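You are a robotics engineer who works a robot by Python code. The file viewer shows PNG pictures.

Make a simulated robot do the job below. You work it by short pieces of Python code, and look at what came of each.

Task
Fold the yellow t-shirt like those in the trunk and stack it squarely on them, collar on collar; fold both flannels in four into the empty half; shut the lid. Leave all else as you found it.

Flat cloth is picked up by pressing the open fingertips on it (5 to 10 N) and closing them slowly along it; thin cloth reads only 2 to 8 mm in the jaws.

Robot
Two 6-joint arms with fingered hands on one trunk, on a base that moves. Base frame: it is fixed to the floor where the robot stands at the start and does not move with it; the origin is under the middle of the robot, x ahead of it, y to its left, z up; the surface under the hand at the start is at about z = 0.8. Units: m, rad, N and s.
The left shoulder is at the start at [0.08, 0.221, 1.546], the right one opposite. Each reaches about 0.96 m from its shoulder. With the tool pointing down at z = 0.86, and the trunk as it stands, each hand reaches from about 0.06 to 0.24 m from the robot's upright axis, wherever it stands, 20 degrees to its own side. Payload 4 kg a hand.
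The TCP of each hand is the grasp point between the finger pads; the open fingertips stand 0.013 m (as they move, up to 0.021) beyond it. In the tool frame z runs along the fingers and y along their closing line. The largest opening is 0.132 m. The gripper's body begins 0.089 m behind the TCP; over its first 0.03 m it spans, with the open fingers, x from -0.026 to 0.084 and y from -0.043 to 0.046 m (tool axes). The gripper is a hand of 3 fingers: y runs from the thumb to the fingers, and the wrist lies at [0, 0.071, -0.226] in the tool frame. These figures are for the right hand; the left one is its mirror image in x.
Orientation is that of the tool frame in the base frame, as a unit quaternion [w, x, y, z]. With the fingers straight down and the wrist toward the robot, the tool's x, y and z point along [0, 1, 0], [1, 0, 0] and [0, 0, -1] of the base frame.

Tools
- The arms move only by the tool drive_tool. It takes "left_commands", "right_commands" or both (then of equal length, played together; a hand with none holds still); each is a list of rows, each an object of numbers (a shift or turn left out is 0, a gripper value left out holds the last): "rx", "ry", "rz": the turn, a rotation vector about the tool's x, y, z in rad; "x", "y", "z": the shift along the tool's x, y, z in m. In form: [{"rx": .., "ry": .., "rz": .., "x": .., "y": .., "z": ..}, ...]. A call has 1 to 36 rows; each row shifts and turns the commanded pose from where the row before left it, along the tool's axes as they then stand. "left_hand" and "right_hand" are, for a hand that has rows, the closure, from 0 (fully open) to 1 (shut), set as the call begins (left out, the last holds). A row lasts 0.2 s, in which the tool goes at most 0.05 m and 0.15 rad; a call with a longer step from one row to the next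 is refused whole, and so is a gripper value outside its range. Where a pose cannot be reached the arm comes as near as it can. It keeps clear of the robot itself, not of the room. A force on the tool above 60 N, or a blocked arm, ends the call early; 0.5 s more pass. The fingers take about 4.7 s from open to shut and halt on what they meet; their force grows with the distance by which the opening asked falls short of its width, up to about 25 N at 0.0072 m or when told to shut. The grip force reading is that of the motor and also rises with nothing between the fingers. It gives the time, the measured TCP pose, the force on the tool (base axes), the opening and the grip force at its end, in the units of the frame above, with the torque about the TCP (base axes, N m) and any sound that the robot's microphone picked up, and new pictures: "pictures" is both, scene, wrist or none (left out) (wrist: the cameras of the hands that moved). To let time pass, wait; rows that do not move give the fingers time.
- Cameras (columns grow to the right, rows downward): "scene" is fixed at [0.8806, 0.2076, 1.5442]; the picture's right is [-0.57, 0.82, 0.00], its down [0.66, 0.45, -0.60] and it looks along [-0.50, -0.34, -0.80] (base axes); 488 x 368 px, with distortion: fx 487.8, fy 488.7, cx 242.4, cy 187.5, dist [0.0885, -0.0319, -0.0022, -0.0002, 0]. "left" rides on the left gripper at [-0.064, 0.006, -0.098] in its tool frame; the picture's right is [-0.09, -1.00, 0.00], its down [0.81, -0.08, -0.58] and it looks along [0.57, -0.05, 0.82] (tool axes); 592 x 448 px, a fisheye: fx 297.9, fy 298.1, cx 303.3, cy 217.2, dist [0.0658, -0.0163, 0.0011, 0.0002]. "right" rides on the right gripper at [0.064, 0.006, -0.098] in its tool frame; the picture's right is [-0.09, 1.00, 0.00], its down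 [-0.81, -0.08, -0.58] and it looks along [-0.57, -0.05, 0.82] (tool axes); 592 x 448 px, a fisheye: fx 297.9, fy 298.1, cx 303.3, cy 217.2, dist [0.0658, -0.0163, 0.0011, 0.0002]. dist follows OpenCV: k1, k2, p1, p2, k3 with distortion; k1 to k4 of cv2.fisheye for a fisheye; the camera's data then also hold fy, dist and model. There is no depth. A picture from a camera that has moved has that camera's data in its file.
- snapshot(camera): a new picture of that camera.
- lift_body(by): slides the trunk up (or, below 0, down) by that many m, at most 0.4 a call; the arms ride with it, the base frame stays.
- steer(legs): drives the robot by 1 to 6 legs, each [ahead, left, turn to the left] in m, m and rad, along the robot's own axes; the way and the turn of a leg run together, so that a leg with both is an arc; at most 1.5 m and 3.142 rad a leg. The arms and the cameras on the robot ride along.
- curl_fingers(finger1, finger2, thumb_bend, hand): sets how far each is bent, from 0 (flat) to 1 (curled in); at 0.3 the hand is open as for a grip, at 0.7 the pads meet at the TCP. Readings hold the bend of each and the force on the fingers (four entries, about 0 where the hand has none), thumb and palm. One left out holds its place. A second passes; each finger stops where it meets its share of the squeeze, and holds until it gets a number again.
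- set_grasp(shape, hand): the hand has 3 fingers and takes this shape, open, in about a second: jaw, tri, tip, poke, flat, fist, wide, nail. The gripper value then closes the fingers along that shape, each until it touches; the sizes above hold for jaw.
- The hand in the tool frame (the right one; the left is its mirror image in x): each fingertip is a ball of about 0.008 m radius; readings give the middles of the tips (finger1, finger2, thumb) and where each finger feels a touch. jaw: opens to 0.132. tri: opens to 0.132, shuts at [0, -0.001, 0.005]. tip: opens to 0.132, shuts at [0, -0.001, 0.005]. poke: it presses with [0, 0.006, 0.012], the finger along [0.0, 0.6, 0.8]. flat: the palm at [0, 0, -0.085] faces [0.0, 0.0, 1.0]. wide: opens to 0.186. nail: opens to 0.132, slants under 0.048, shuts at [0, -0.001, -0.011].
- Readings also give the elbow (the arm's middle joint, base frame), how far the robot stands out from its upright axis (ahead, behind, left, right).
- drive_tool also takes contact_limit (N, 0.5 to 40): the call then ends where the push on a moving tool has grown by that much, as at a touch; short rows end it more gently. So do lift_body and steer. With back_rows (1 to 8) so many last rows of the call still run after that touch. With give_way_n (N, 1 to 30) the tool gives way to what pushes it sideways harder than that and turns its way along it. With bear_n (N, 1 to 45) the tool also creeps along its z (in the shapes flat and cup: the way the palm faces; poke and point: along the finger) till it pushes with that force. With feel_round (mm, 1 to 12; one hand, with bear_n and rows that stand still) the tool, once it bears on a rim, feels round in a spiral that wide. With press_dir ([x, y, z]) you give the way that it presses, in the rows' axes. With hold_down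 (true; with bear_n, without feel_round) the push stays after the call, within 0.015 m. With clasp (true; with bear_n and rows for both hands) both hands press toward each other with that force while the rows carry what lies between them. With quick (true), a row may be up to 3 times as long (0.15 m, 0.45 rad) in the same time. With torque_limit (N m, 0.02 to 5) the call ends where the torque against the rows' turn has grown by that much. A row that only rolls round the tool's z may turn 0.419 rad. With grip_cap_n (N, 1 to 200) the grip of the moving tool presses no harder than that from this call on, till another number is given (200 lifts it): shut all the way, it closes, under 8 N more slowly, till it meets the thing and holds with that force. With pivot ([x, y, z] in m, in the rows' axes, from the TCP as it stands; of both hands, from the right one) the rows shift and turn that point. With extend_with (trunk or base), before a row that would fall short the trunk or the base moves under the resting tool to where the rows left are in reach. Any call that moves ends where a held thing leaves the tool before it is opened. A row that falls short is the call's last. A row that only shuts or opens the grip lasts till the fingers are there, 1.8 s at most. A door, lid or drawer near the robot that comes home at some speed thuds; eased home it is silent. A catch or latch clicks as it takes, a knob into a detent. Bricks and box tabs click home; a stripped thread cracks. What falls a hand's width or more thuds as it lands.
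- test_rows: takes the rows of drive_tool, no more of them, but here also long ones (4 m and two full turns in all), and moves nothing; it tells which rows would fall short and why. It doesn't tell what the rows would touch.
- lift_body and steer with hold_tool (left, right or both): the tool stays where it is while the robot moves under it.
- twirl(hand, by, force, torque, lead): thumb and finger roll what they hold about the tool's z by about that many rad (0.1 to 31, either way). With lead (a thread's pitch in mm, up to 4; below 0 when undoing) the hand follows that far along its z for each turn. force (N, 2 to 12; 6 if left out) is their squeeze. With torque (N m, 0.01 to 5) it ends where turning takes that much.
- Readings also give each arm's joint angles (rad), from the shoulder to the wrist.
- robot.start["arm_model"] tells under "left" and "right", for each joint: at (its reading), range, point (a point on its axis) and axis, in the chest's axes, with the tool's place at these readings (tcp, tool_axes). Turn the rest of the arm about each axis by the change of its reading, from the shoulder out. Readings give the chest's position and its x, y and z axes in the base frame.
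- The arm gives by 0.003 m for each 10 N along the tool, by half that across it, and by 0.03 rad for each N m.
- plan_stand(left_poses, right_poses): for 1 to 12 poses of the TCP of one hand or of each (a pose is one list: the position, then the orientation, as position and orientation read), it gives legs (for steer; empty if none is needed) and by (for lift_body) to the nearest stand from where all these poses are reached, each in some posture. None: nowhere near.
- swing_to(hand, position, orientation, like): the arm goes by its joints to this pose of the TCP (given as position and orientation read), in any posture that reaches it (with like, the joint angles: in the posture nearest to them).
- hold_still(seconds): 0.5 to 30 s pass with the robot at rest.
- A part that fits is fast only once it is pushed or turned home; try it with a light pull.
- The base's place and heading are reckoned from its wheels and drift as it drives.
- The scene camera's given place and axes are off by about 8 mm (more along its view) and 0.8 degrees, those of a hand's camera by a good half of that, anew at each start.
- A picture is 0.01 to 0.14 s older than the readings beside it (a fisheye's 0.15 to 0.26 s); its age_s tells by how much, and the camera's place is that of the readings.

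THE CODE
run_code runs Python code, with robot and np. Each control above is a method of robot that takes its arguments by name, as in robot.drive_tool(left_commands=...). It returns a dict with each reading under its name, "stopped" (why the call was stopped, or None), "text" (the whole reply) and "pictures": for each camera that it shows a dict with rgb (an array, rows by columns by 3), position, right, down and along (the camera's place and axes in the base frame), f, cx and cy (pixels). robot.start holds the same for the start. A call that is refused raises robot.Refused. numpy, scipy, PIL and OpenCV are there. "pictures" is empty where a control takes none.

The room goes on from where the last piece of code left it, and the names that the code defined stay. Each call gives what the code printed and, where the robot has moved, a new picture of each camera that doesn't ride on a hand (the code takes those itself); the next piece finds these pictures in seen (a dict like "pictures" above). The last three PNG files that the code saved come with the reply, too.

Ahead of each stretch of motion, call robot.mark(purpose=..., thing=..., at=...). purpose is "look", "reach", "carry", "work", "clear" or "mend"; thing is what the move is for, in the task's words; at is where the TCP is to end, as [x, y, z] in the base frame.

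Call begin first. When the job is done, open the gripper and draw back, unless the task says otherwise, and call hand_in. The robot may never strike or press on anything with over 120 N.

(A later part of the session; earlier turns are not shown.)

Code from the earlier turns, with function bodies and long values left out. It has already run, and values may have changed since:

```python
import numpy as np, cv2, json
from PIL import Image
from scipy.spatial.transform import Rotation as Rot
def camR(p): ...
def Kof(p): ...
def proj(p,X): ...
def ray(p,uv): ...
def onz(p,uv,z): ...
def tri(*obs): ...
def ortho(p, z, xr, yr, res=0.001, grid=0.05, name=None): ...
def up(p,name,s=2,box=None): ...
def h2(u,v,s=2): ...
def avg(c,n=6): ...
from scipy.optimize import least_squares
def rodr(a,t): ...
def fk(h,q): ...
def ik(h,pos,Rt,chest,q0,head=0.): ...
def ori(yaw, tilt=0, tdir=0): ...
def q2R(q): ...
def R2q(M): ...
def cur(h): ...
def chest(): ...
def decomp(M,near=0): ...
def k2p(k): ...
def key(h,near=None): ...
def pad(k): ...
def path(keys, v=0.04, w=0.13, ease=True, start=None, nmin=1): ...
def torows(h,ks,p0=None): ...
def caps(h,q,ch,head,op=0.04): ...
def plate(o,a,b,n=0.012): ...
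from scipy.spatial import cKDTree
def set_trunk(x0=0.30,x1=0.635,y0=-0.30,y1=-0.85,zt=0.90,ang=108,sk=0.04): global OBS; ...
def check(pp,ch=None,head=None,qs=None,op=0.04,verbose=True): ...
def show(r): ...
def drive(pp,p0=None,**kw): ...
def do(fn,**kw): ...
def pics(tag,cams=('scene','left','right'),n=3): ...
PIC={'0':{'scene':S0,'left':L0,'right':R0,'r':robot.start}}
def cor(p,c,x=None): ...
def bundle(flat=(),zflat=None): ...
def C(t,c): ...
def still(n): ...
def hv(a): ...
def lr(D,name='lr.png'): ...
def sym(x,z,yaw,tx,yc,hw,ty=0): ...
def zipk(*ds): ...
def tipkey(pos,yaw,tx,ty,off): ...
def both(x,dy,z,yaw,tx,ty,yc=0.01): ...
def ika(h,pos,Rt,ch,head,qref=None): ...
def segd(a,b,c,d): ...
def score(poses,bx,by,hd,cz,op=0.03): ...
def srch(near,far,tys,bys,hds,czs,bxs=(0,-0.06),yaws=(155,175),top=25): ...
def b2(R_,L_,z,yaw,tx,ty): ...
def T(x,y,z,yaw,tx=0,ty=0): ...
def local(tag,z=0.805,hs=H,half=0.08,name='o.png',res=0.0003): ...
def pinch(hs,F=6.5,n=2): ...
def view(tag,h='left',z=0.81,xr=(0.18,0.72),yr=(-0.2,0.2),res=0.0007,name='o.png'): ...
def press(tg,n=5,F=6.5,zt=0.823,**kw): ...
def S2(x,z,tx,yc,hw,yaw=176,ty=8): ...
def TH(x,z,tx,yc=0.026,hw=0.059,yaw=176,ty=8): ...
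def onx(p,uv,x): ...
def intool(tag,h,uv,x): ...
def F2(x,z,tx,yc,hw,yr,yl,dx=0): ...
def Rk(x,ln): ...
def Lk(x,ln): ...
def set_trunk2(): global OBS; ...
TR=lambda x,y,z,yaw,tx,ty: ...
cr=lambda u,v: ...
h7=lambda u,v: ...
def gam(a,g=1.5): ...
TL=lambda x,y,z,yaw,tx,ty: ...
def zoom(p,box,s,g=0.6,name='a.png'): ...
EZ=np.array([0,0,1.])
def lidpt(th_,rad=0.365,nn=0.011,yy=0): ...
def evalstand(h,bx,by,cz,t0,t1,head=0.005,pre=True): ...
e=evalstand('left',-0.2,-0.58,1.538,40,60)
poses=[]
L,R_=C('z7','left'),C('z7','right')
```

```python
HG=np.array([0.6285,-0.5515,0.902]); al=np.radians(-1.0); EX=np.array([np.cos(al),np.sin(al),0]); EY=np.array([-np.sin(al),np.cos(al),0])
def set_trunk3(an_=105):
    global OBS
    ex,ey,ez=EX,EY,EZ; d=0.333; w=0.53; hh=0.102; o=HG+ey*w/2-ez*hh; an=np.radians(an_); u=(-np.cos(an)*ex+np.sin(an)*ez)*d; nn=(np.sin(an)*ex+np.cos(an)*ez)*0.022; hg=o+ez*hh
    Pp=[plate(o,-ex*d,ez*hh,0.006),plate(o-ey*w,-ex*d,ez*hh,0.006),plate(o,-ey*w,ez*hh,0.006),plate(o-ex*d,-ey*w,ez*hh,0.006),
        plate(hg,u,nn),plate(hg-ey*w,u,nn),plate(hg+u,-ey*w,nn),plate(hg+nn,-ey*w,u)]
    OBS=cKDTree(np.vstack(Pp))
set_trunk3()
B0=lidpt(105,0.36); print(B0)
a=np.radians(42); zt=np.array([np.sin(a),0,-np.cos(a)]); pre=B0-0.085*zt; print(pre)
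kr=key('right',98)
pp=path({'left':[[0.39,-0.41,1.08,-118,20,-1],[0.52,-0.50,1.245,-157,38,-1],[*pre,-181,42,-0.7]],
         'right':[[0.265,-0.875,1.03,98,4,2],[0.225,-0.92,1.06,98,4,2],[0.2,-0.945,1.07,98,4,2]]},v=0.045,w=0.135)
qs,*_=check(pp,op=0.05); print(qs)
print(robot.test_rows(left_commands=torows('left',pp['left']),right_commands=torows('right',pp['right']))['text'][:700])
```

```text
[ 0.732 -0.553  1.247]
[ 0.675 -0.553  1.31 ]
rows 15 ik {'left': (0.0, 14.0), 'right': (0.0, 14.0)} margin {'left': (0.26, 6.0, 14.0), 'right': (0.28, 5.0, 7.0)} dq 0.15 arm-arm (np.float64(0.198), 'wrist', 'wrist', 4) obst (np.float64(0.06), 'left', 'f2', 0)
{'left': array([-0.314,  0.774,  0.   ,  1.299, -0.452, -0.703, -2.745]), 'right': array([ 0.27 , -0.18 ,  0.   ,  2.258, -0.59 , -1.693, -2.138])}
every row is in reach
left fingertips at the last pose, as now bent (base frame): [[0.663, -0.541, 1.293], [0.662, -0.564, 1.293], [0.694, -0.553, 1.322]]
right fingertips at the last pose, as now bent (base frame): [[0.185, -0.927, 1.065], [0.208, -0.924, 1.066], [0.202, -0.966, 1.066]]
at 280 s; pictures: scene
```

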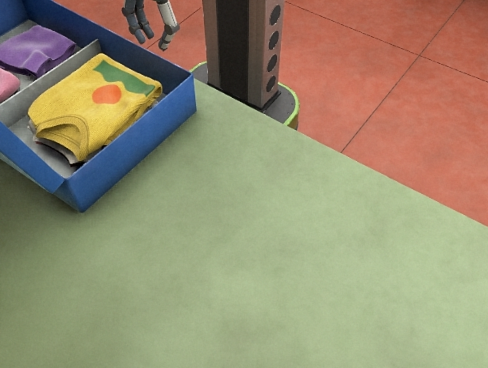

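```python
robot.mark(purpose='reach',thing='handle of the lid',at=[float(x) for x in pre])
r=drive(pp,left_hand=0.66,right_hand=0.6)
pics('z8',['scene','left'],5)
L=C('z8','left'); im=L['rgb'].copy()
im=np.array(Image.fromarray(im).resize((1184,896),Image.LANCZOS))
for X,c in [([lidpt(105,0.36,0.011,y) for y in np.linspace(-0.04,0.04,9)],(255,0,0)),([lidpt(105,0.333,0,y) for y in np.linspace(-0.265,0.265,41)],(0,255,0)),([lidpt(105,0.333,0.022,y) for y in np.linspace(-0.265,0.265,41)],(255,255,0)),([lidpt(105,0,0,y) for y in np.linspace(-0.265,0.265,21)],(255,0,255))]:
    for u,v in proj(L,np.array(X)): cv2.circle(im,(int(2*u+0.5),int(2*v+0.5)),2,c,-1)
Image.fromarray(im).save('l.png')
```

```text
left [   0.675   -0.553    1.31  -181.042   42.019   -0.465] F [-1.5, 3.0, 1.2] w 0.0443 g 0.1
right [ 0.2   -0.945  1.07  98.147  4.107  2.016] F [-0.3, 0.2, 0.1] w 0.0515 g 0.0
t 283.9 stopped None base [-0.1816, -0.5863, 0.008] chest [-0.1798, -0.5878, 1.5411] {}
at 284 s; pictures: scene, l.png
```

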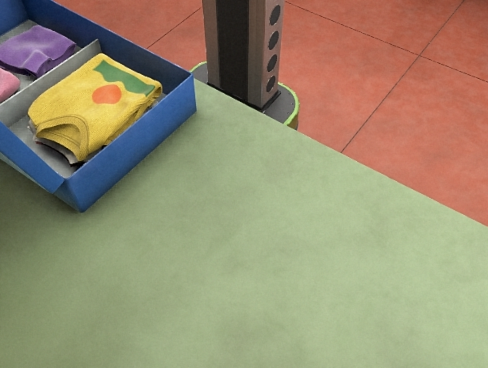

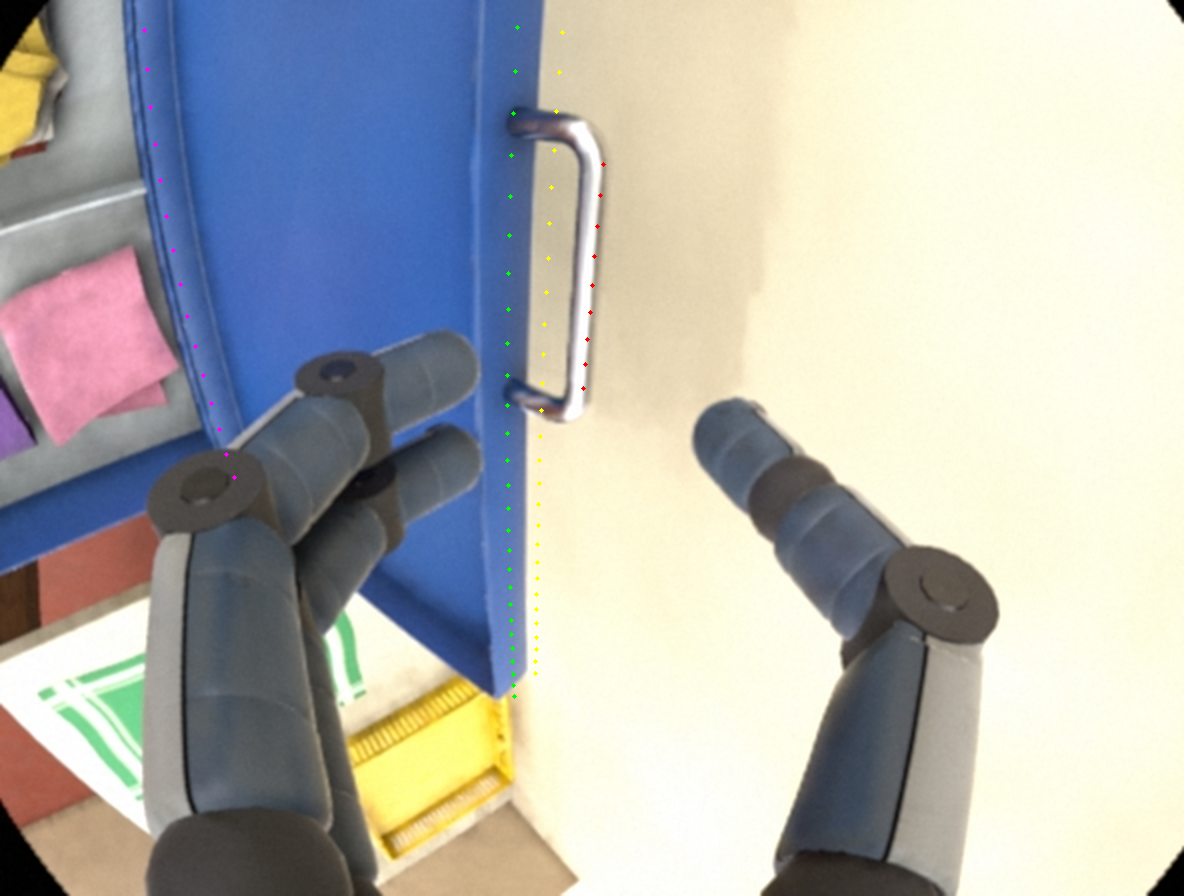

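```python
zoom(L,(220,30,320,230),5,1.0,'a.png'); zoom(L,(200,290,290,370),8,1.0,'b.png'); zoom(L,(40,0,140,240),4,1.0,'c.png')
```

```text
at 284 s; pictures: a.png, b.png, c.png
```

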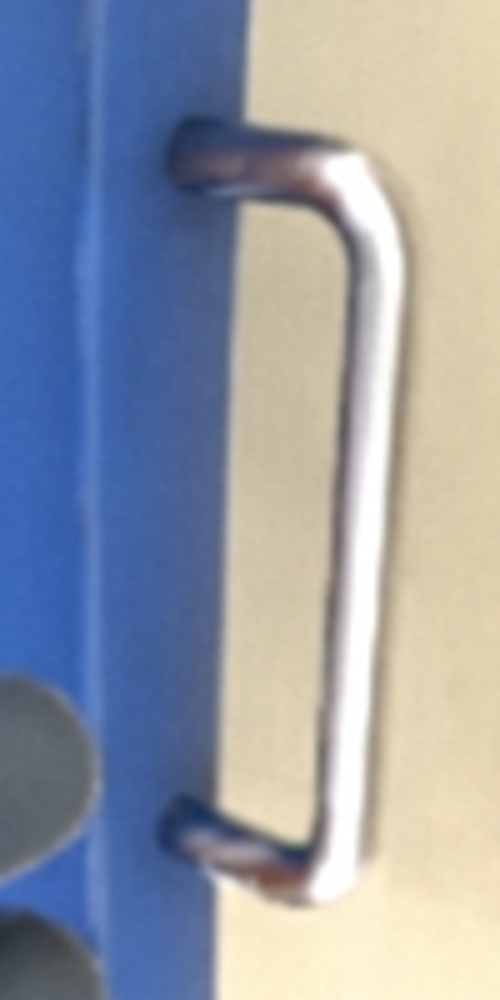

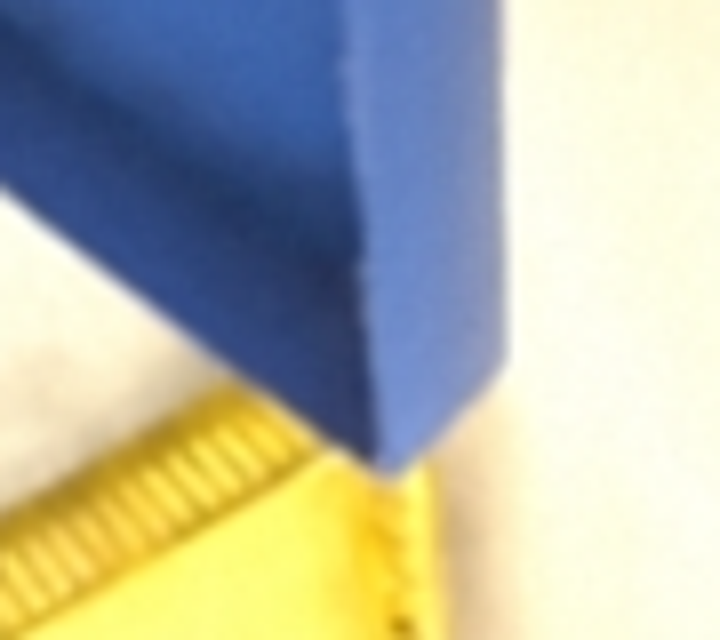

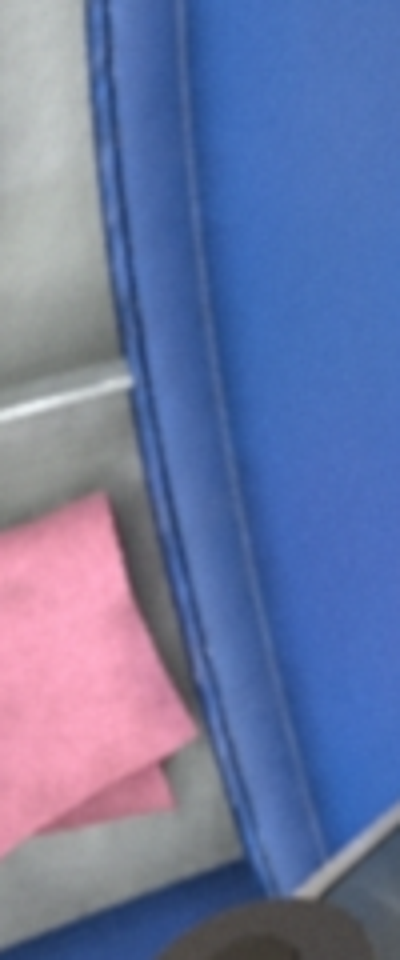

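```python
def mdl(x):
    hx,hy,hz,yaw,th_,d,s,h,hl,hw,nn=x
    a=np.radians(yaw); ex=np.array([np.cos(a),np.sin(a),0]); ey=np.array([-np.sin(a),np.cos(a),0]); t=np.radians(th_)
    u=-np.cos(t)*ex+np.sin(t)*EZ; n=np.sin(t)*ex+np.cos(t)*EZ; o=np.array([hx,hy,hz])
    return (lambda r,m,y:o+r*u+m*n+y*ey),ey
def res(x):
    hx,hy,hz,yaw,th_,d,s,h,hl,hw,nn=x; Pn,ey=mdl(x); out=[]
    def pt(p,X,uv,sg=1): out.extend((proj(p,X[None])[0]-np.array(uv))/sg)
    def ln(p,X,uv,sg=1):
        r=ray(p,uv)[0]; nrm=np.cross(ey,X-p['position']); nrm/=np.linalg.norm(nrm); out.append(300*(r@nrm)/sg)
    pt(L,Pn(d,nn,hl),(257.9,60.5),1.5); pt(L,Pn(d,nn,-hl),(255.5,194.5),1.5)
    for uv in [(295.1,83.5),(288.9,193.5)]: ln(L,Pn(d+h,nn,0),uv)
    for uv in [(238.5,29.5),(238,169.5)]: ln(L,Pn(d,0,0),uv)
    for uv in [(269.5,29.5),(262.5,229.5)]: ln(L,Pn(d,s,0),uv)
    pt(L,Pn(d,0,-hw),(248.5,350.1)); pt(L,Pn(d,s,-hw),(263,334.5))
    for uv in [(66.3,0),(75.3,94.5),(91.3,169.5),(108.8,223.3)]: ln(L,Pn(0,0,0),uv,2)
    l7,r7=C('z7','left'),C('z7','right')
    pt(l7,Pn(0,0,hw),(340,371),2); pt(r7,Pn(0,0,hw),(567.5,323),2); pt(l7,Pn(0,0,-hw),(17.5,325),2); pt(r7,Pn(0,0,-hw),(307.5,348.5),2)
    a=np.radians(yaw); ex=np.array([np.cos(a),np.sin(a),0])
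    pt(l7,Pn(0,0,hw)-d*ex,(429,139),3); pt(r7,Pn(0,0,-hw)-d*ex,(342,122),3)
    out.append((hz-0.902)/0.002); out.append((s-0.022)/0.003); out.append((nn-s/2)/0.003)
    return np.array(out)
sol=least_squares(res,[0.6285,-0.5515,0.902,-1,104,0.333,0.022,0.028,0.045,0.265,0.011],x_scale=[.01,.01,.01,1,1,.01,.01,.01,.01,.01,.01])
print(np.round(sol.x,4)); print(np.round(sol.fun,1)); print(np.round(np.sqrt(np.diag(np.linalg.inv(sol.jac.T@sol.jac))),4))
Pn,ey=mdl(sol.x); B=Pn(sol.x[5]+sol.x[7],sol.x[10],0); print(B); p,M=cur('left'); print(M.T@(B-p))
```

```text
[  0.623  -0.553   0.903  -0.782 104.441   0.327   0.028   0.032   0.051   0.264   0.018]
[-0.3 -0.1 -0.5 -0.1  1.  -1.1  0.3  0.3 -0.3  0.   0.4 -0.1  0.   0.5  0.1  0.6  0.8  0.1 -0.6 -0.6  0.1 -1.3 -1.4 -1.   0.1 -0.2  0.2 -0.5  0.7  1.2  0.5
  2.1  1.3]
[0.001 0.001 0.001 0.136 0.319 0.001 0.001 0.001 0.001 0.001 0.001]
[ 0.729 -0.555  1.246]
[0.001 0.003 0.084]
at 284 s; pictures: none, as the robot has not moved
```

```python
def intool(tag,uv,xp):
    P=C(tag,'left'); r=PIC[tag]['r']; p=np.array(r['left_position']); M=q2R(r['left_orientation'])
    o=M.T@(P['position']-p); d=M.T@ray(P,uv)[0]; return np.round(o+d*(xp-o[0])/d[0],4)
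for tag,pts_ in [('z8',[((169,185),-0.022),((102.5,242.5),-0.023),((219,183),-0.012),((472,296),-0.012),((395,248),0),((364,217),0)]),('z3',[((223,185),-0.022),((149,235),-0.023),((275,187),-0.012),((430,283),-0.012),((346,243),0),((311,216),0)])]:
    print(tag,PIC[tag]['r']['left_fingertips'])
    for uv,xp in pts_: print('  ',uv,intool(tag,uv,xp))
```

```text
z8 [[-0.0117, 0.0302, 0.0047], [0.0116, 0.0294, 0.0047], [-0.0004, -0.0305, 0.0036]]
   (169, 185) [-0.022  0.043 -0.018]
   (102.5, 242.5) [-0.023  0.05  -0.05 ]
   (219, 183) [-0.012  0.031  0.003]
   (472, 296) [-0.012 -0.053 -0.051]
   (395, 248) [ 0.    -0.04  -0.016]
   (364, 217) [ 0.    -0.031  0.004]
z3 [[-0.0119, 0.0079, 0.005], [0.0126, 0.012, 0.0049], [0.0002, -0.0079, 0.0028]]
   (223, 185) [-0.022  0.025 -0.016]
   (149, 235) [-0.023  0.038 -0.046]
   (275, 187) [-0.012  0.008  0.003]
   (430, 283) [-0.012 -0.041 -0.046]
   (346, 243) [ 0.    -0.021 -0.015]
   (311, 216) [ 0.    -0.008  0.002]
at 284 s; pictures: none, as the robot has not moved
```

```python
YAW=-180.8
def gkey(Bp,tl,dz,dy=0.0):
    k=[0,0,0,YAW,tl,-0.014*tl]; _,M=k2p(k); k[:3]=Bp-M@np.array([0,dy,dz]); return k
k1=gkey(B,40.5,0.026,0.002)
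pp=path({'left':[k1]},v=0.016,w=0.1)
check(pp,op=0.03)
robot.mark(purpose='reach',thing='handle of the lid',at=[float(x) for x in gkey(B,40,-0.006,0.002)[:3]])
r=drive(pp,left_hand=0.83)
pics('z9',['left'],5); L9=C('z9','left')
im=np.array(Image.fromarray(L9['rgb']).resize((1184,896),Image.LANCZOS))
x=sol.x
for X,c in [([Pn(x[5]+x[7],x[10],y) for y in np.linspace(-0.05,0.05,11)],(255,0,0)),([Pn(x[5],0,y) for y in np.linspace(-0.265,0.265,41)],(0,255,0)),([Pn(x[5],x[6],y) for y in np.linspace(-0.265,0.265,41)],(255,255,0)),([Pn(x[5],x[10],y) for y in [-x[8],x[8]]],(255,0,255))]:
    for u,v in proj(L9,np.array(X)): cv2.circle(im,(int(2*u+0.5),int(2*v+0.5)),2,c,-1)
Image.fromarray(im).save('l.png')
```

```text
rows 5 ik {'left': (0.0, 4.0)} margin {'left': (0.27, 6.0, 0.0)} dq 0.07 arm-arm (np.float64(0.291), 'fore', 'wrist', 0) obst (np.float64(0.018), 'left', 'f2', 4)
left [   0.713   -0.554    1.267 -180.691   40.709   -0.742] F [-1.4, 2.6, 1.0] w 0.0236 g 0.0
right [ 0.2   -0.945  1.07  98.147  4.107  2.016] F [-0.7, 0.2, 0.1] w 0.0515 g 0.0
t 286.1 stopped None base [-0.1816, -0.5863, 0.008] chest [-0.1797, -0.5877, 1.5411] {}
at 286 s; pictures: scene, l.png
```

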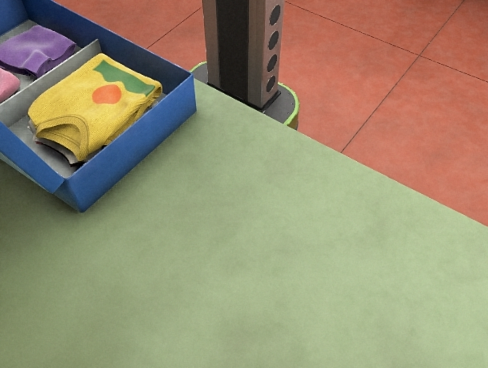

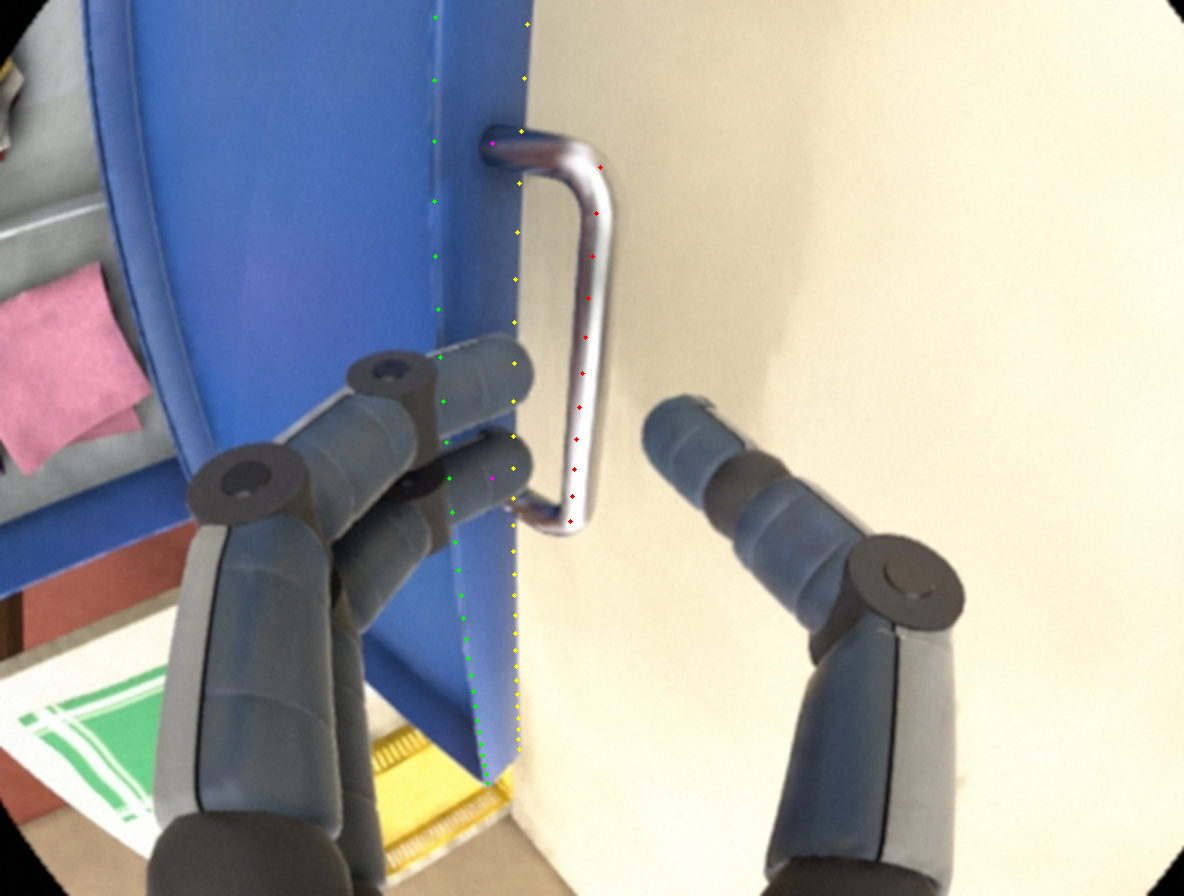

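```python
pp=path({'left':[gkey(B,40,-0.006,0.0025)]},v=0.012,w=0.1)
r=drive(pp,contact_limit=6)
print(r['left_finger forces'])
if r['stopped'] is None:
    k=np.array(gkey(B,40,-0.007,0.0)); k0=key('left',-180)
    r=drive({'left':np.array([k0+(k-k0)*s for s in (0.25,0.5,0.75,1,1,1)])},left_hand=1.0,grip_cap_n=20)
    print(r['left_finger forces'],r['left_fingertips'])
pics('z10',['left'],4); up(C('z10','left'),'l.png',2)
```

```text
left [   0.735   -0.556    1.244 -180.604   39.942   -0.624] F [-1.7, 2.6, 3.3] w 0.0234 g 0.1
right [ 0.199 -0.945  1.07  98.147  4.107  2.016] F [-0.3, 0.3, 0.0] w 0.0515 g 0.0
t 287.8 stopped None base [-0.1816, -0.5863, 0.008] chest [-0.1803, -0.5878, 1.5412] {}
[1.3, 0.9, 0.0, 0.1, 0.0, 0.0]
left [   0.735   -0.554    1.24  -180.862   39.686   -0.464] F [1.2, 2.7, 2.4] w 0.0 g 19.7
right [ 0.2   -0.945  1.07  98.147  4.107  2.016] F [-0.3, 0.1, -0.1] w 0.0515 g 0.0
t 289.6 stopped None base [-0.1815, -0.5863, 0.008] chest [-0.1789, -0.5877, 1.5411] {}
[0.0, 0.1, 0.0, 0.1, 0.0, 0.0] [[-0.0125, 0.0032, 0.0022], [0.0127, 0.0026, 0.0029], [0.0002, -0.0013, 0.0009]]
at 290 s; pictures: scene, l.png
```

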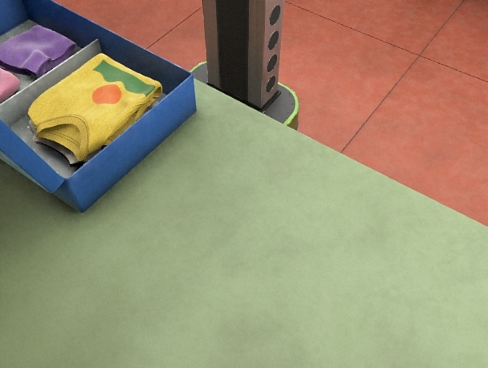

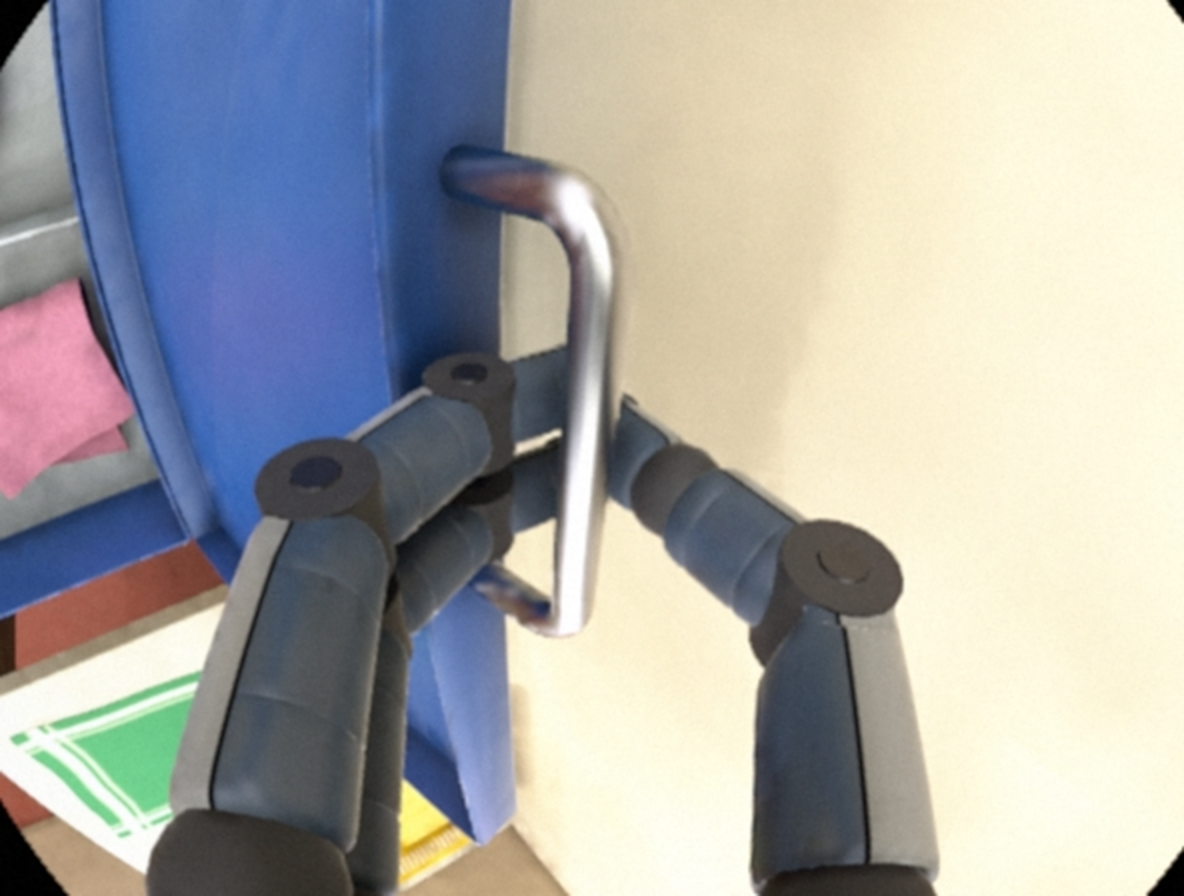

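```python
hx,hy,hz,yw=sol.x[:4]; a=np.radians(yw); ex=np.array([np.cos(a),np.sin(a),0]); O=np.array([hx,hy,hz])
dB=B-O; RB=np.hypot(dB@ex,dB[2]); ph0=np.degrees(np.arctan2(dB[2],-dB@ex)); print(RB,ph0)
def bar(ph): t=np.radians(ph); return O+RB*(-np.cos(t)*ex+np.sin(t)*EZ)
def lkey(ph):
    s=(ph0-ph)/(ph0-3); tl=40+20*min(1,s*1.1); dz=-0.0085-0.0035*min(1,s*6)
    return gkey(bar(ph),tl,dz,0.0)
N=26; wt=np.ones(N); wt[:3]=[0.3,0.6,0.85]; wt[-5:]=[0.9,0.75,0.6,0.45,0.25]; phs=ph0+(9.5-ph0)*np.cumsum(wt)/wt.sum()
pp={'left':np.array([lkey(p_) for p_ in phs])}
print(np.round(pp['left'][[0,5,10,15,20,25]],3))
check(pp,op=0.0)
t=robot.test_rows(left_commands=torows('left',pp['left'])); print(t['text'][:400])
t2=robot.test_rows(left_commands=torows('left',list(pp['left'])+[lkey(5),lkey(1.5)])); print(t2['text'][:200])
if 'every row is in reach' in t['text'] and 'every row is in reach' in t2['text']:
    robot.mark(purpose='work',thing='lid of the trunk',at=[float(v) for v in lkey(3)[:3]])
    r=drive(pp)
    print(r['left_finger forces'],[l for l in r['text'].split('\n') if 'sound' in l or 'hear' in l])
    pics('z11',['left','scene'],3); up(C('z11','left'),'l.png',2); up(C('z11','scene'),'s.png',2)
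```

```text
0.35905178017659983 107.300733568735
[[   0.727   -0.554    1.241 -180.8     40.273   -0.564]
 [   0.611   -0.553    1.253 -180.8     44.317   -0.62 ]
 [   0.482   -0.551    1.221 -180.8     48.86    -0.684]
 [   0.373   -0.55     1.144 -180.8     53.404   -0.748]
 [   0.3     -0.549    1.032 -180.8     57.948   -0.811]
 [   0.279   -0.548    0.956 -180.8     60.      -0.84 ]]
rows 26 ik {'left': (0.0, 25.0)} margin {'left': (0.33, 6.0, 5.0)} dq 0.16 arm-arm (np.float64(0.194), 'wrist', 'wrist', 12) obst (np.float64(-0.001), 'left', 'f2', 0)
every row is in reach
left fingertips at the last pose, as now bent (base frame): [[0.28, -0.535, 0.95], [0.28, -0.559, 0.95], [0.28, -0.547, 0.956]]
every row is in reach
left fingertips at the last pose, as now bent (base frame): [[0.275, -0.535, 0.9], [0.275, -0.559, 0.9], [0.276, -0.547, 0.906]]
left [   0.281   -0.547    0.954 -181.125   60.373   -1.187] F [6.6, 4.7, 2.1] w 0.0 g 20.2
right [ 0.2   -0.945  1.07  98.147  4.107  2.016] F [-0.3, -0.1, 0.0] w 0.0515 g 0.0
t 295.3 stopped None base [-0.1815, -0.5863, 0.008] chest [-0.18, -0.5869, 1.5411] {}
[0.0, 8.7, 0.0, 0.1, 0.0, 0.0] []
at 295 s; pictures: scene, l.png, s.png
```

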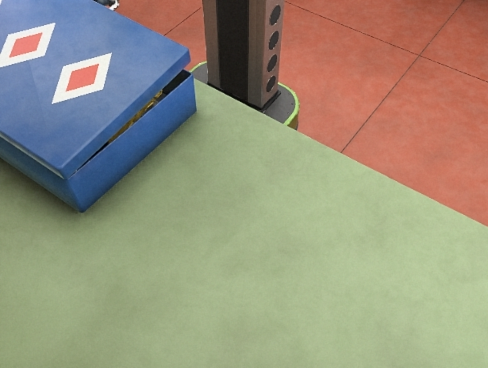

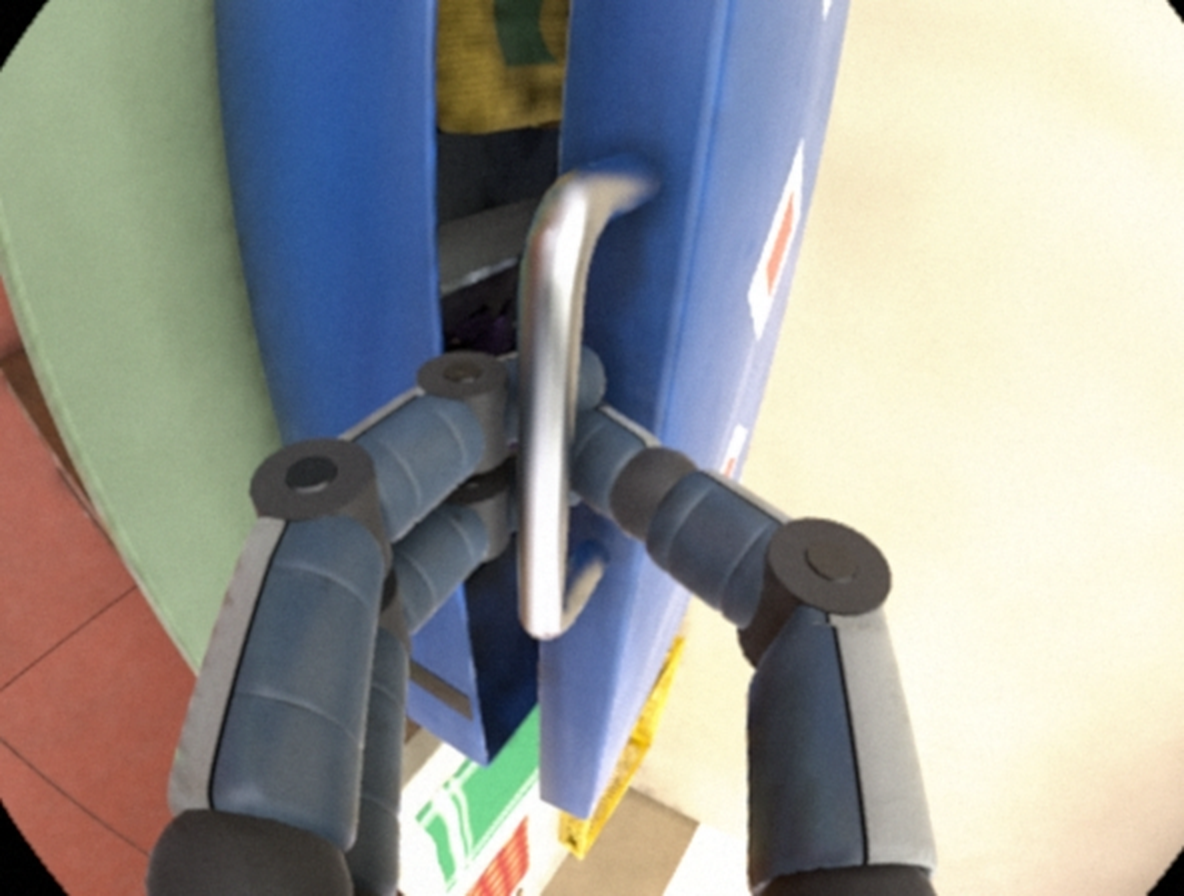

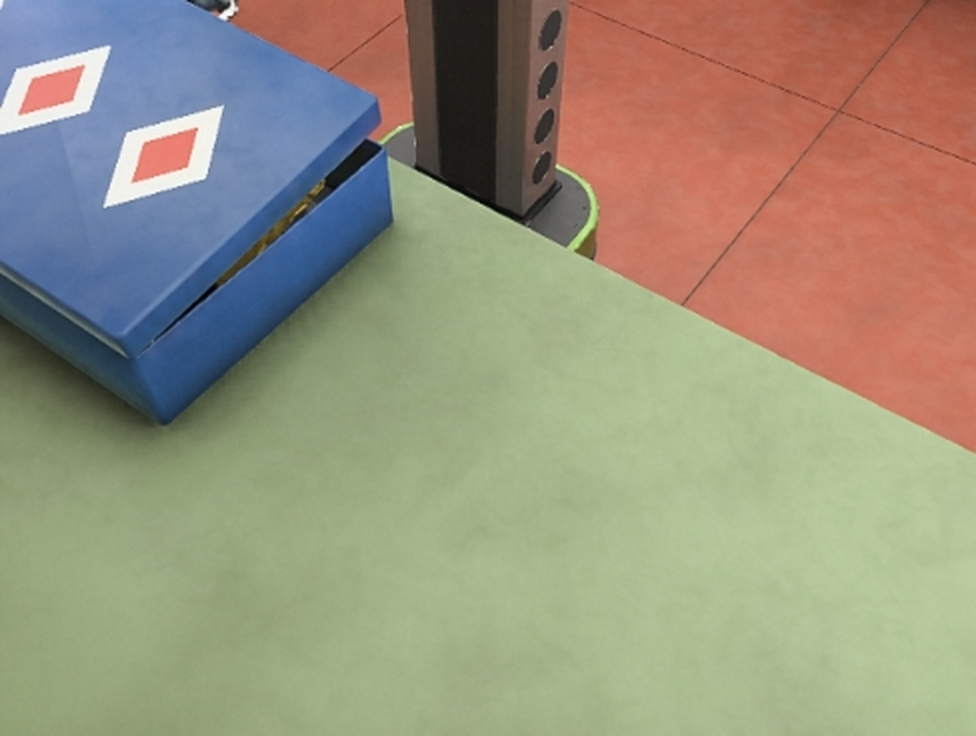

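```python
ks=[]
for p_ in [8,6.3,4.7,3.4,2.4,1.6,0.9]:
    k=np.array(lkey(p_)); k[0]+=0.001; ks.append(k)
r=drive({'left':np.array(ks)},contact_limit=8)
print(r['left_finger forces'],r['left_fingertips']); print(r['text'][-500:])
pics('z12',['left','scene'],3); up(C('z12','left'),'l.png',2); up(C('z12','scene'),'s.png',4,(0,0,244,230))
```

```text
left [   0.276   -0.551    0.912 -181.123   60.076   -1.607] F [4.3, 4.7, 0.9] w 0.0 g 20.7
right [ 0.2   -0.944  1.07  98.147  4.107  2.016] F [-0.5, -0.3, -0.1] w 0.0515 g 0.1
t 298.1 stopped stopped in row 7 (left hand): the force on the tool changed by as much as was asked; the commanded pose now lies on the row's line, as far along as the tool got base [-0.1816, -0.5863, 0.008] chest [-0.1812, -0.5868, 1.541] {}
[0.0, 0.1, 0.0, 0.1, 0.0, 0.1] [[-0.0119, 0.0034, 0.0035], [0.0119, 0.0036, 0.0041], [-0.0002, -0.0006, 0.0007]]
.797, 1.166]
left joints allow a turn about the tool's z of: [0.873, -4.538]
trunk travel left (down, up): [-0.794, 0.046]
robot x, y, heading: [-0.1816, -0.5863, 0.008]
stands out: [0.47, 0.29, 0.34, 0.44]
chest position: [-0.1812, -0.5868, 1.541]
chest axes: [[0.9999, 0.0116, -0.0018], [-0.0116, 0.9999, 0.0001], [0.0018, -0.0001, 1.0]]
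stopped in row 7 (left hand): the force on the tool changed by as much as was asked; the commanded pose now lies on the row's line, as far along as the tool got
at 298 s; pictures: scene, l.png, s.png
```

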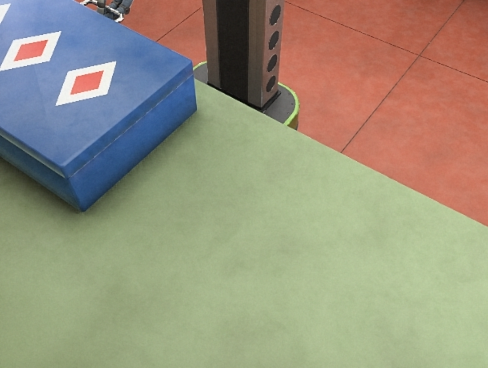

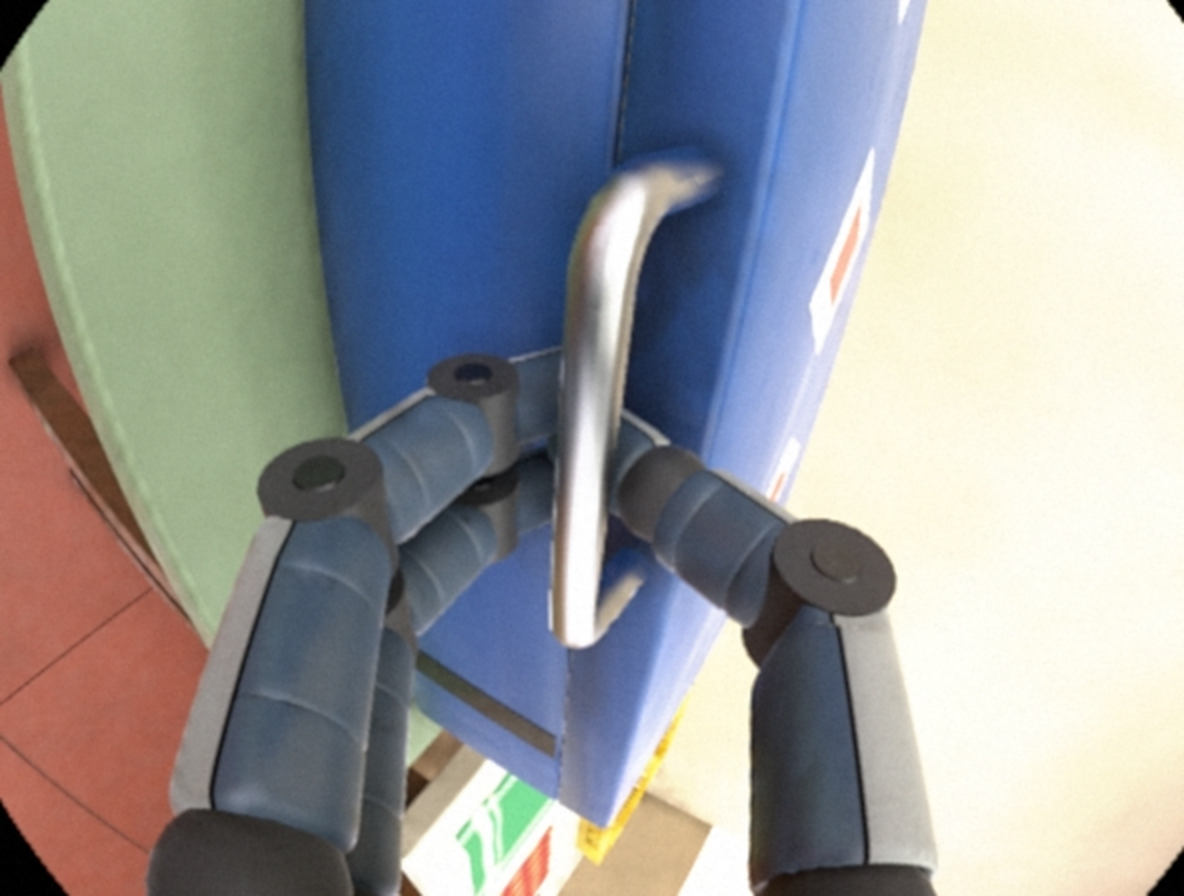

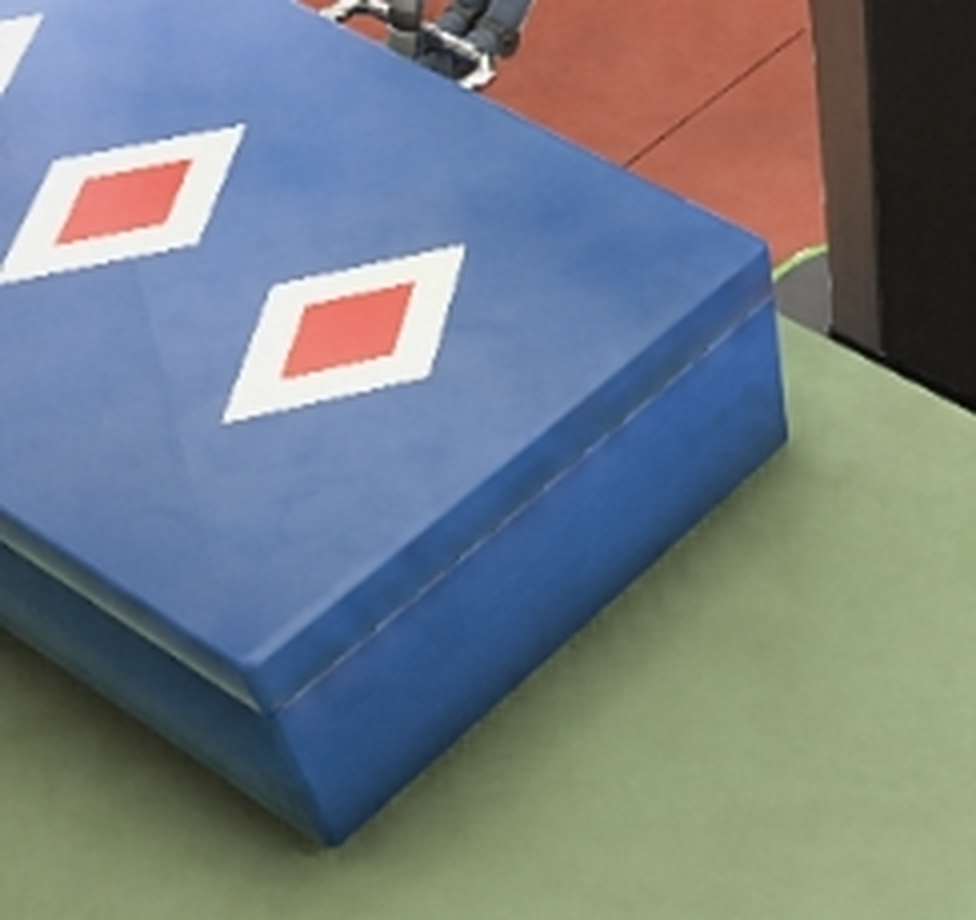

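```python
k=key('left',-180); _,M=k2p(k)
back=[0,0,0,0.001,0.003,0.005,0.008,0.015,0.027,0.042]
ks=[]
for b in back:
    kk=k.copy(); kk[:3]=k[:3]-M[:,2]*b-M[:,1]*min(b,0.002); ks.append(kk)
set_trunk3(0)
p2=path({'left':[[0.225,-0.52,0.98,-178,52,-1],[0.215,-0.45,1.06,-170,40,0]]},v=0.035,w=0.1,start={'left':ks[-1]})
allk=np.vstack([ks,p2['left']]); check({'left':p2['left']},op=0.1)
t=robot.test_rows(left_commands=torows('left',allk)); print(t['text'][:300])
if 'every row is in reach' in t['text']:
    robot.mark(purpose='clear',thing='lid of the trunk',at=[0.215,-0.45,1.06])
    r=drive({'left':np.array(ks)},left_hand=0.8)
    print(r['left_finger forces'])
    if r['stopped'] is None:
        pp=path({'left':[[0.225,-0.52,0.98,-178,52,-1],[0.215,-0.45,1.06,-170,40,0]]},v=0.025,w=0.1)
        rows=torows('left',pp['left'])
        r=do('drive_tool',left_commands=rows,right_commands=still(len(rows)),left_hand=0.0,right_hand=0.0,grip_cap_n=200)
pics('z13',['left','scene','right'],3); up(C('z13','left'),'l.png',2); up(C('z13','scene'),'s.png',2); up(C('z13','right'),'r.png',2)
```

```text
rows 6 ik {'left': (0.0, 5.0)} margin {'left': (0.33, 3.0, 5.0)} dq 0.18 arm-arm (np.float64(0.202), 'wrist', 'upper', 1) obst (np.float64(0.07), 'left', 't2', 0)
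every row is in reach
left fingertips at the last pose, as now bent (base frame): [[0.211, -0.439, 1.054], [0.215, -0.462, 1.056], [0.215, -0.45, 1.06]]
left [   0.239   -0.55     0.934 -181.029   59.966   -1.641] F [-1.3, 3.9, 1.5] w 0.0252 g 0.0
right [ 0.199 -0.945  1.07  98.147  4.107  2.016] F [0.0, -0.4, -0.4] w 0.0515 g 0.1
t 302.7 stopped None base [-0.1816, -0.5863, 0.008] chest [-0.1824, -0.587, 1.5411] {}
[0.0, 0.0, 0.0, 0.0, 0.0, 0.1]
left [   0.215   -0.45     1.061 -169.892   40.074    0.471] F [-1.2, 2.3, 0.8] w 0.1319 g 0.1
right [ 0.199 -0.944  1.071 98.147  4.107  2.016] F [-0.1, -0.3, -0.3] w 0.131 g 0.1
t 305.2 stopped None base [-0.1816, -0.5863, 0.008] chest [-0.1828, -0.5867, 1.5411] {}
at 305 s; pictures: scene, l.png, s.png, r.png
```

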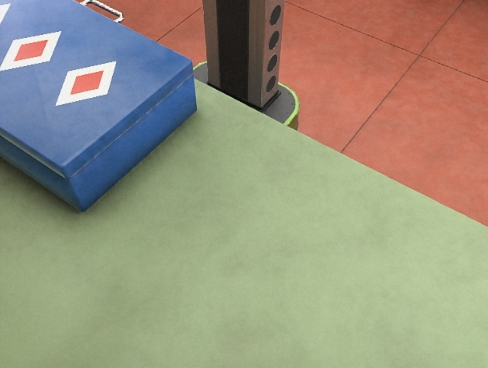

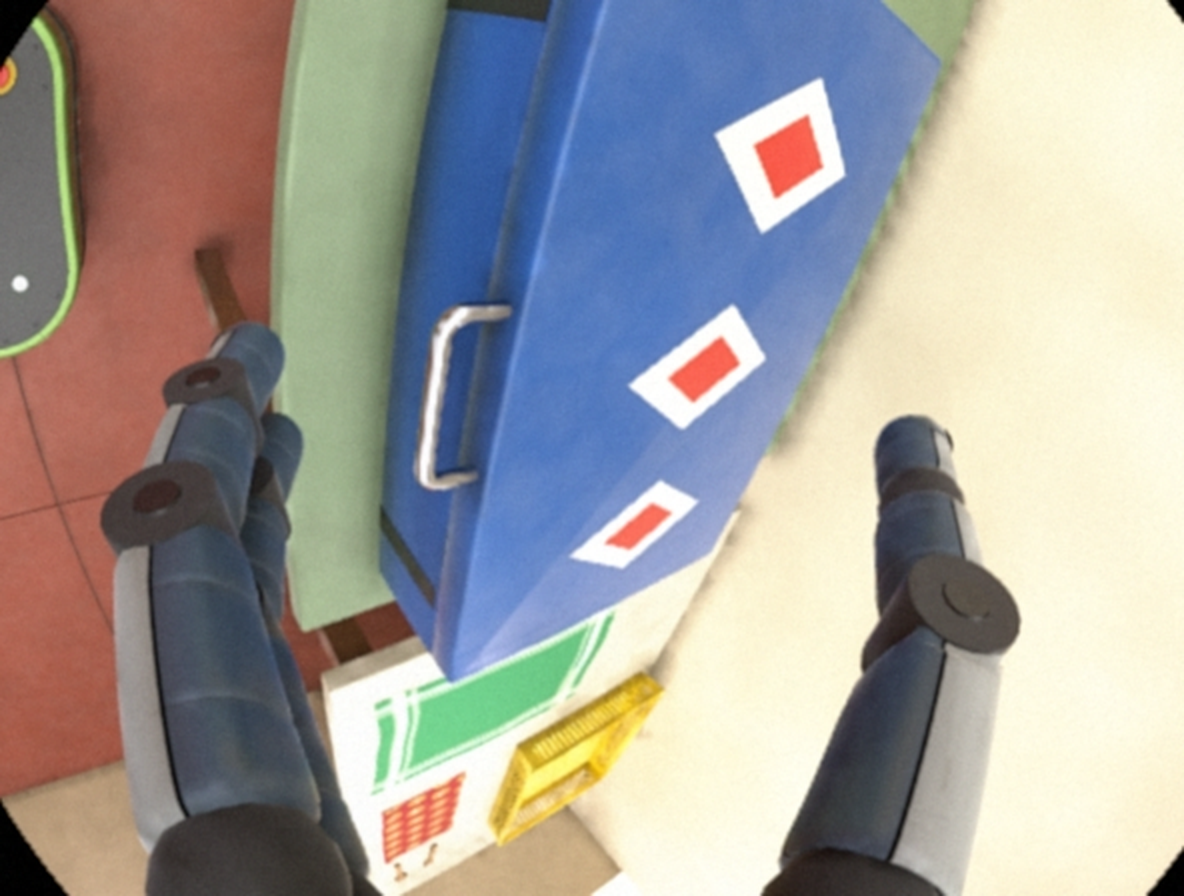

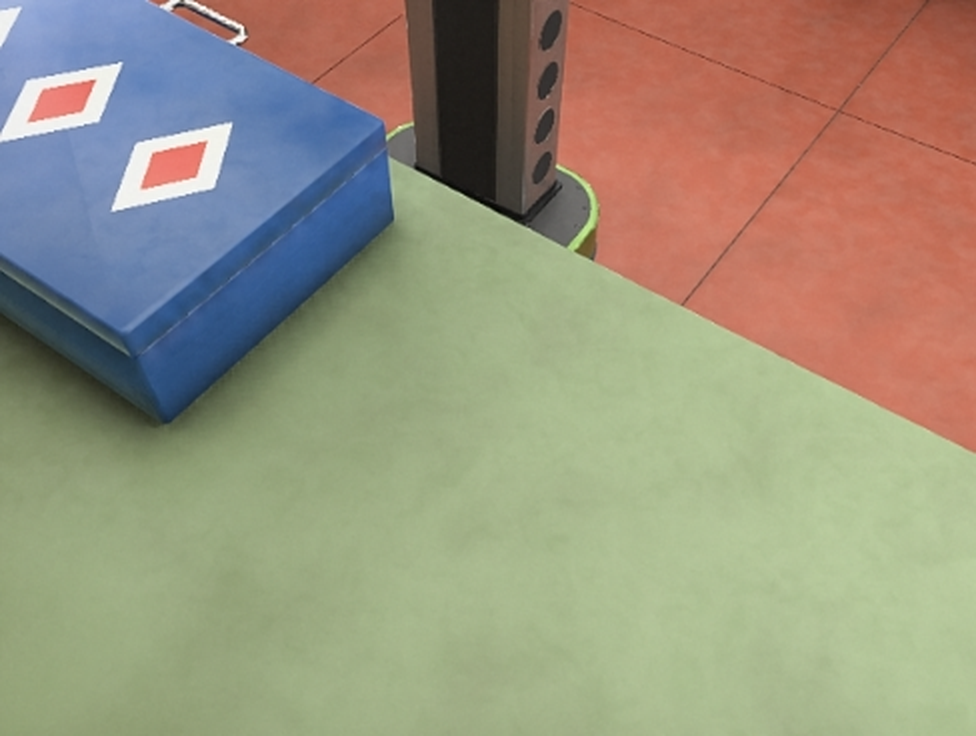

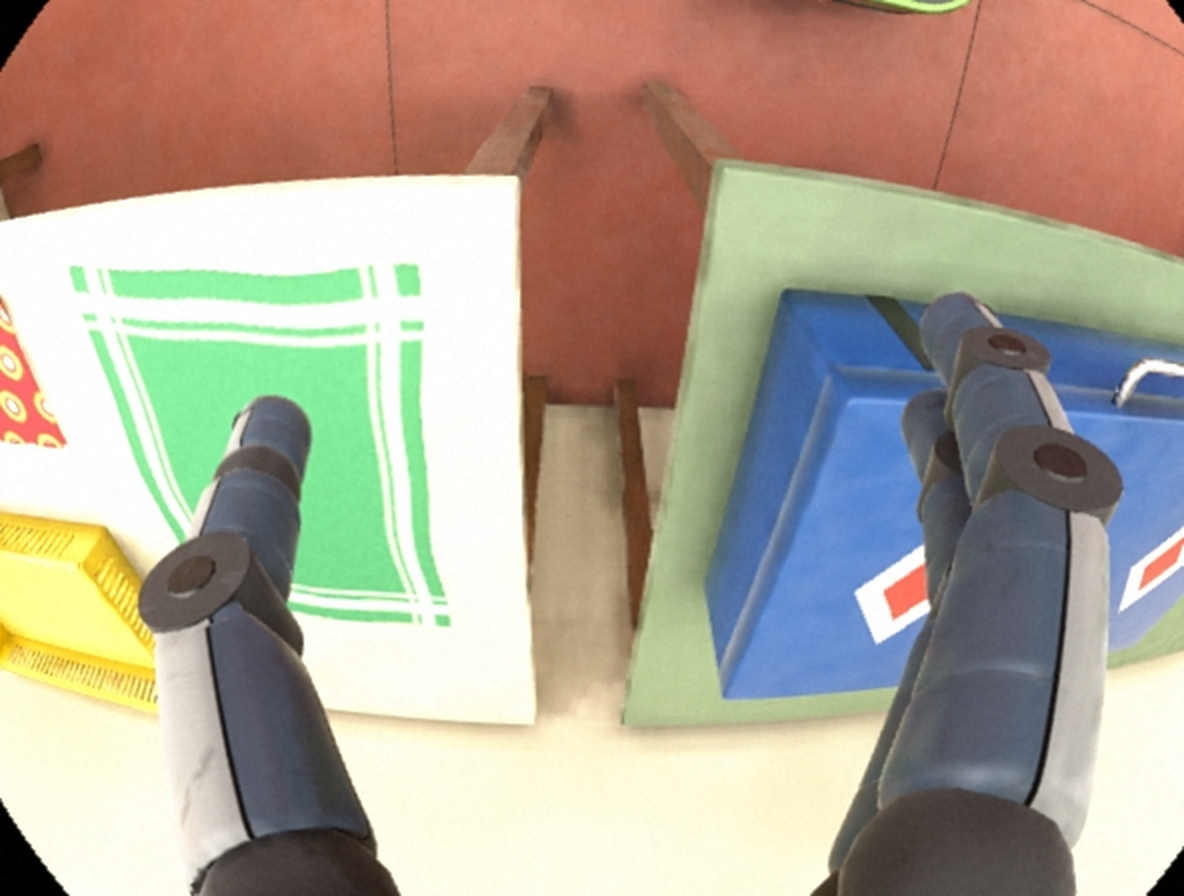

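Request:
hand_in()

```text
Handed in.
```

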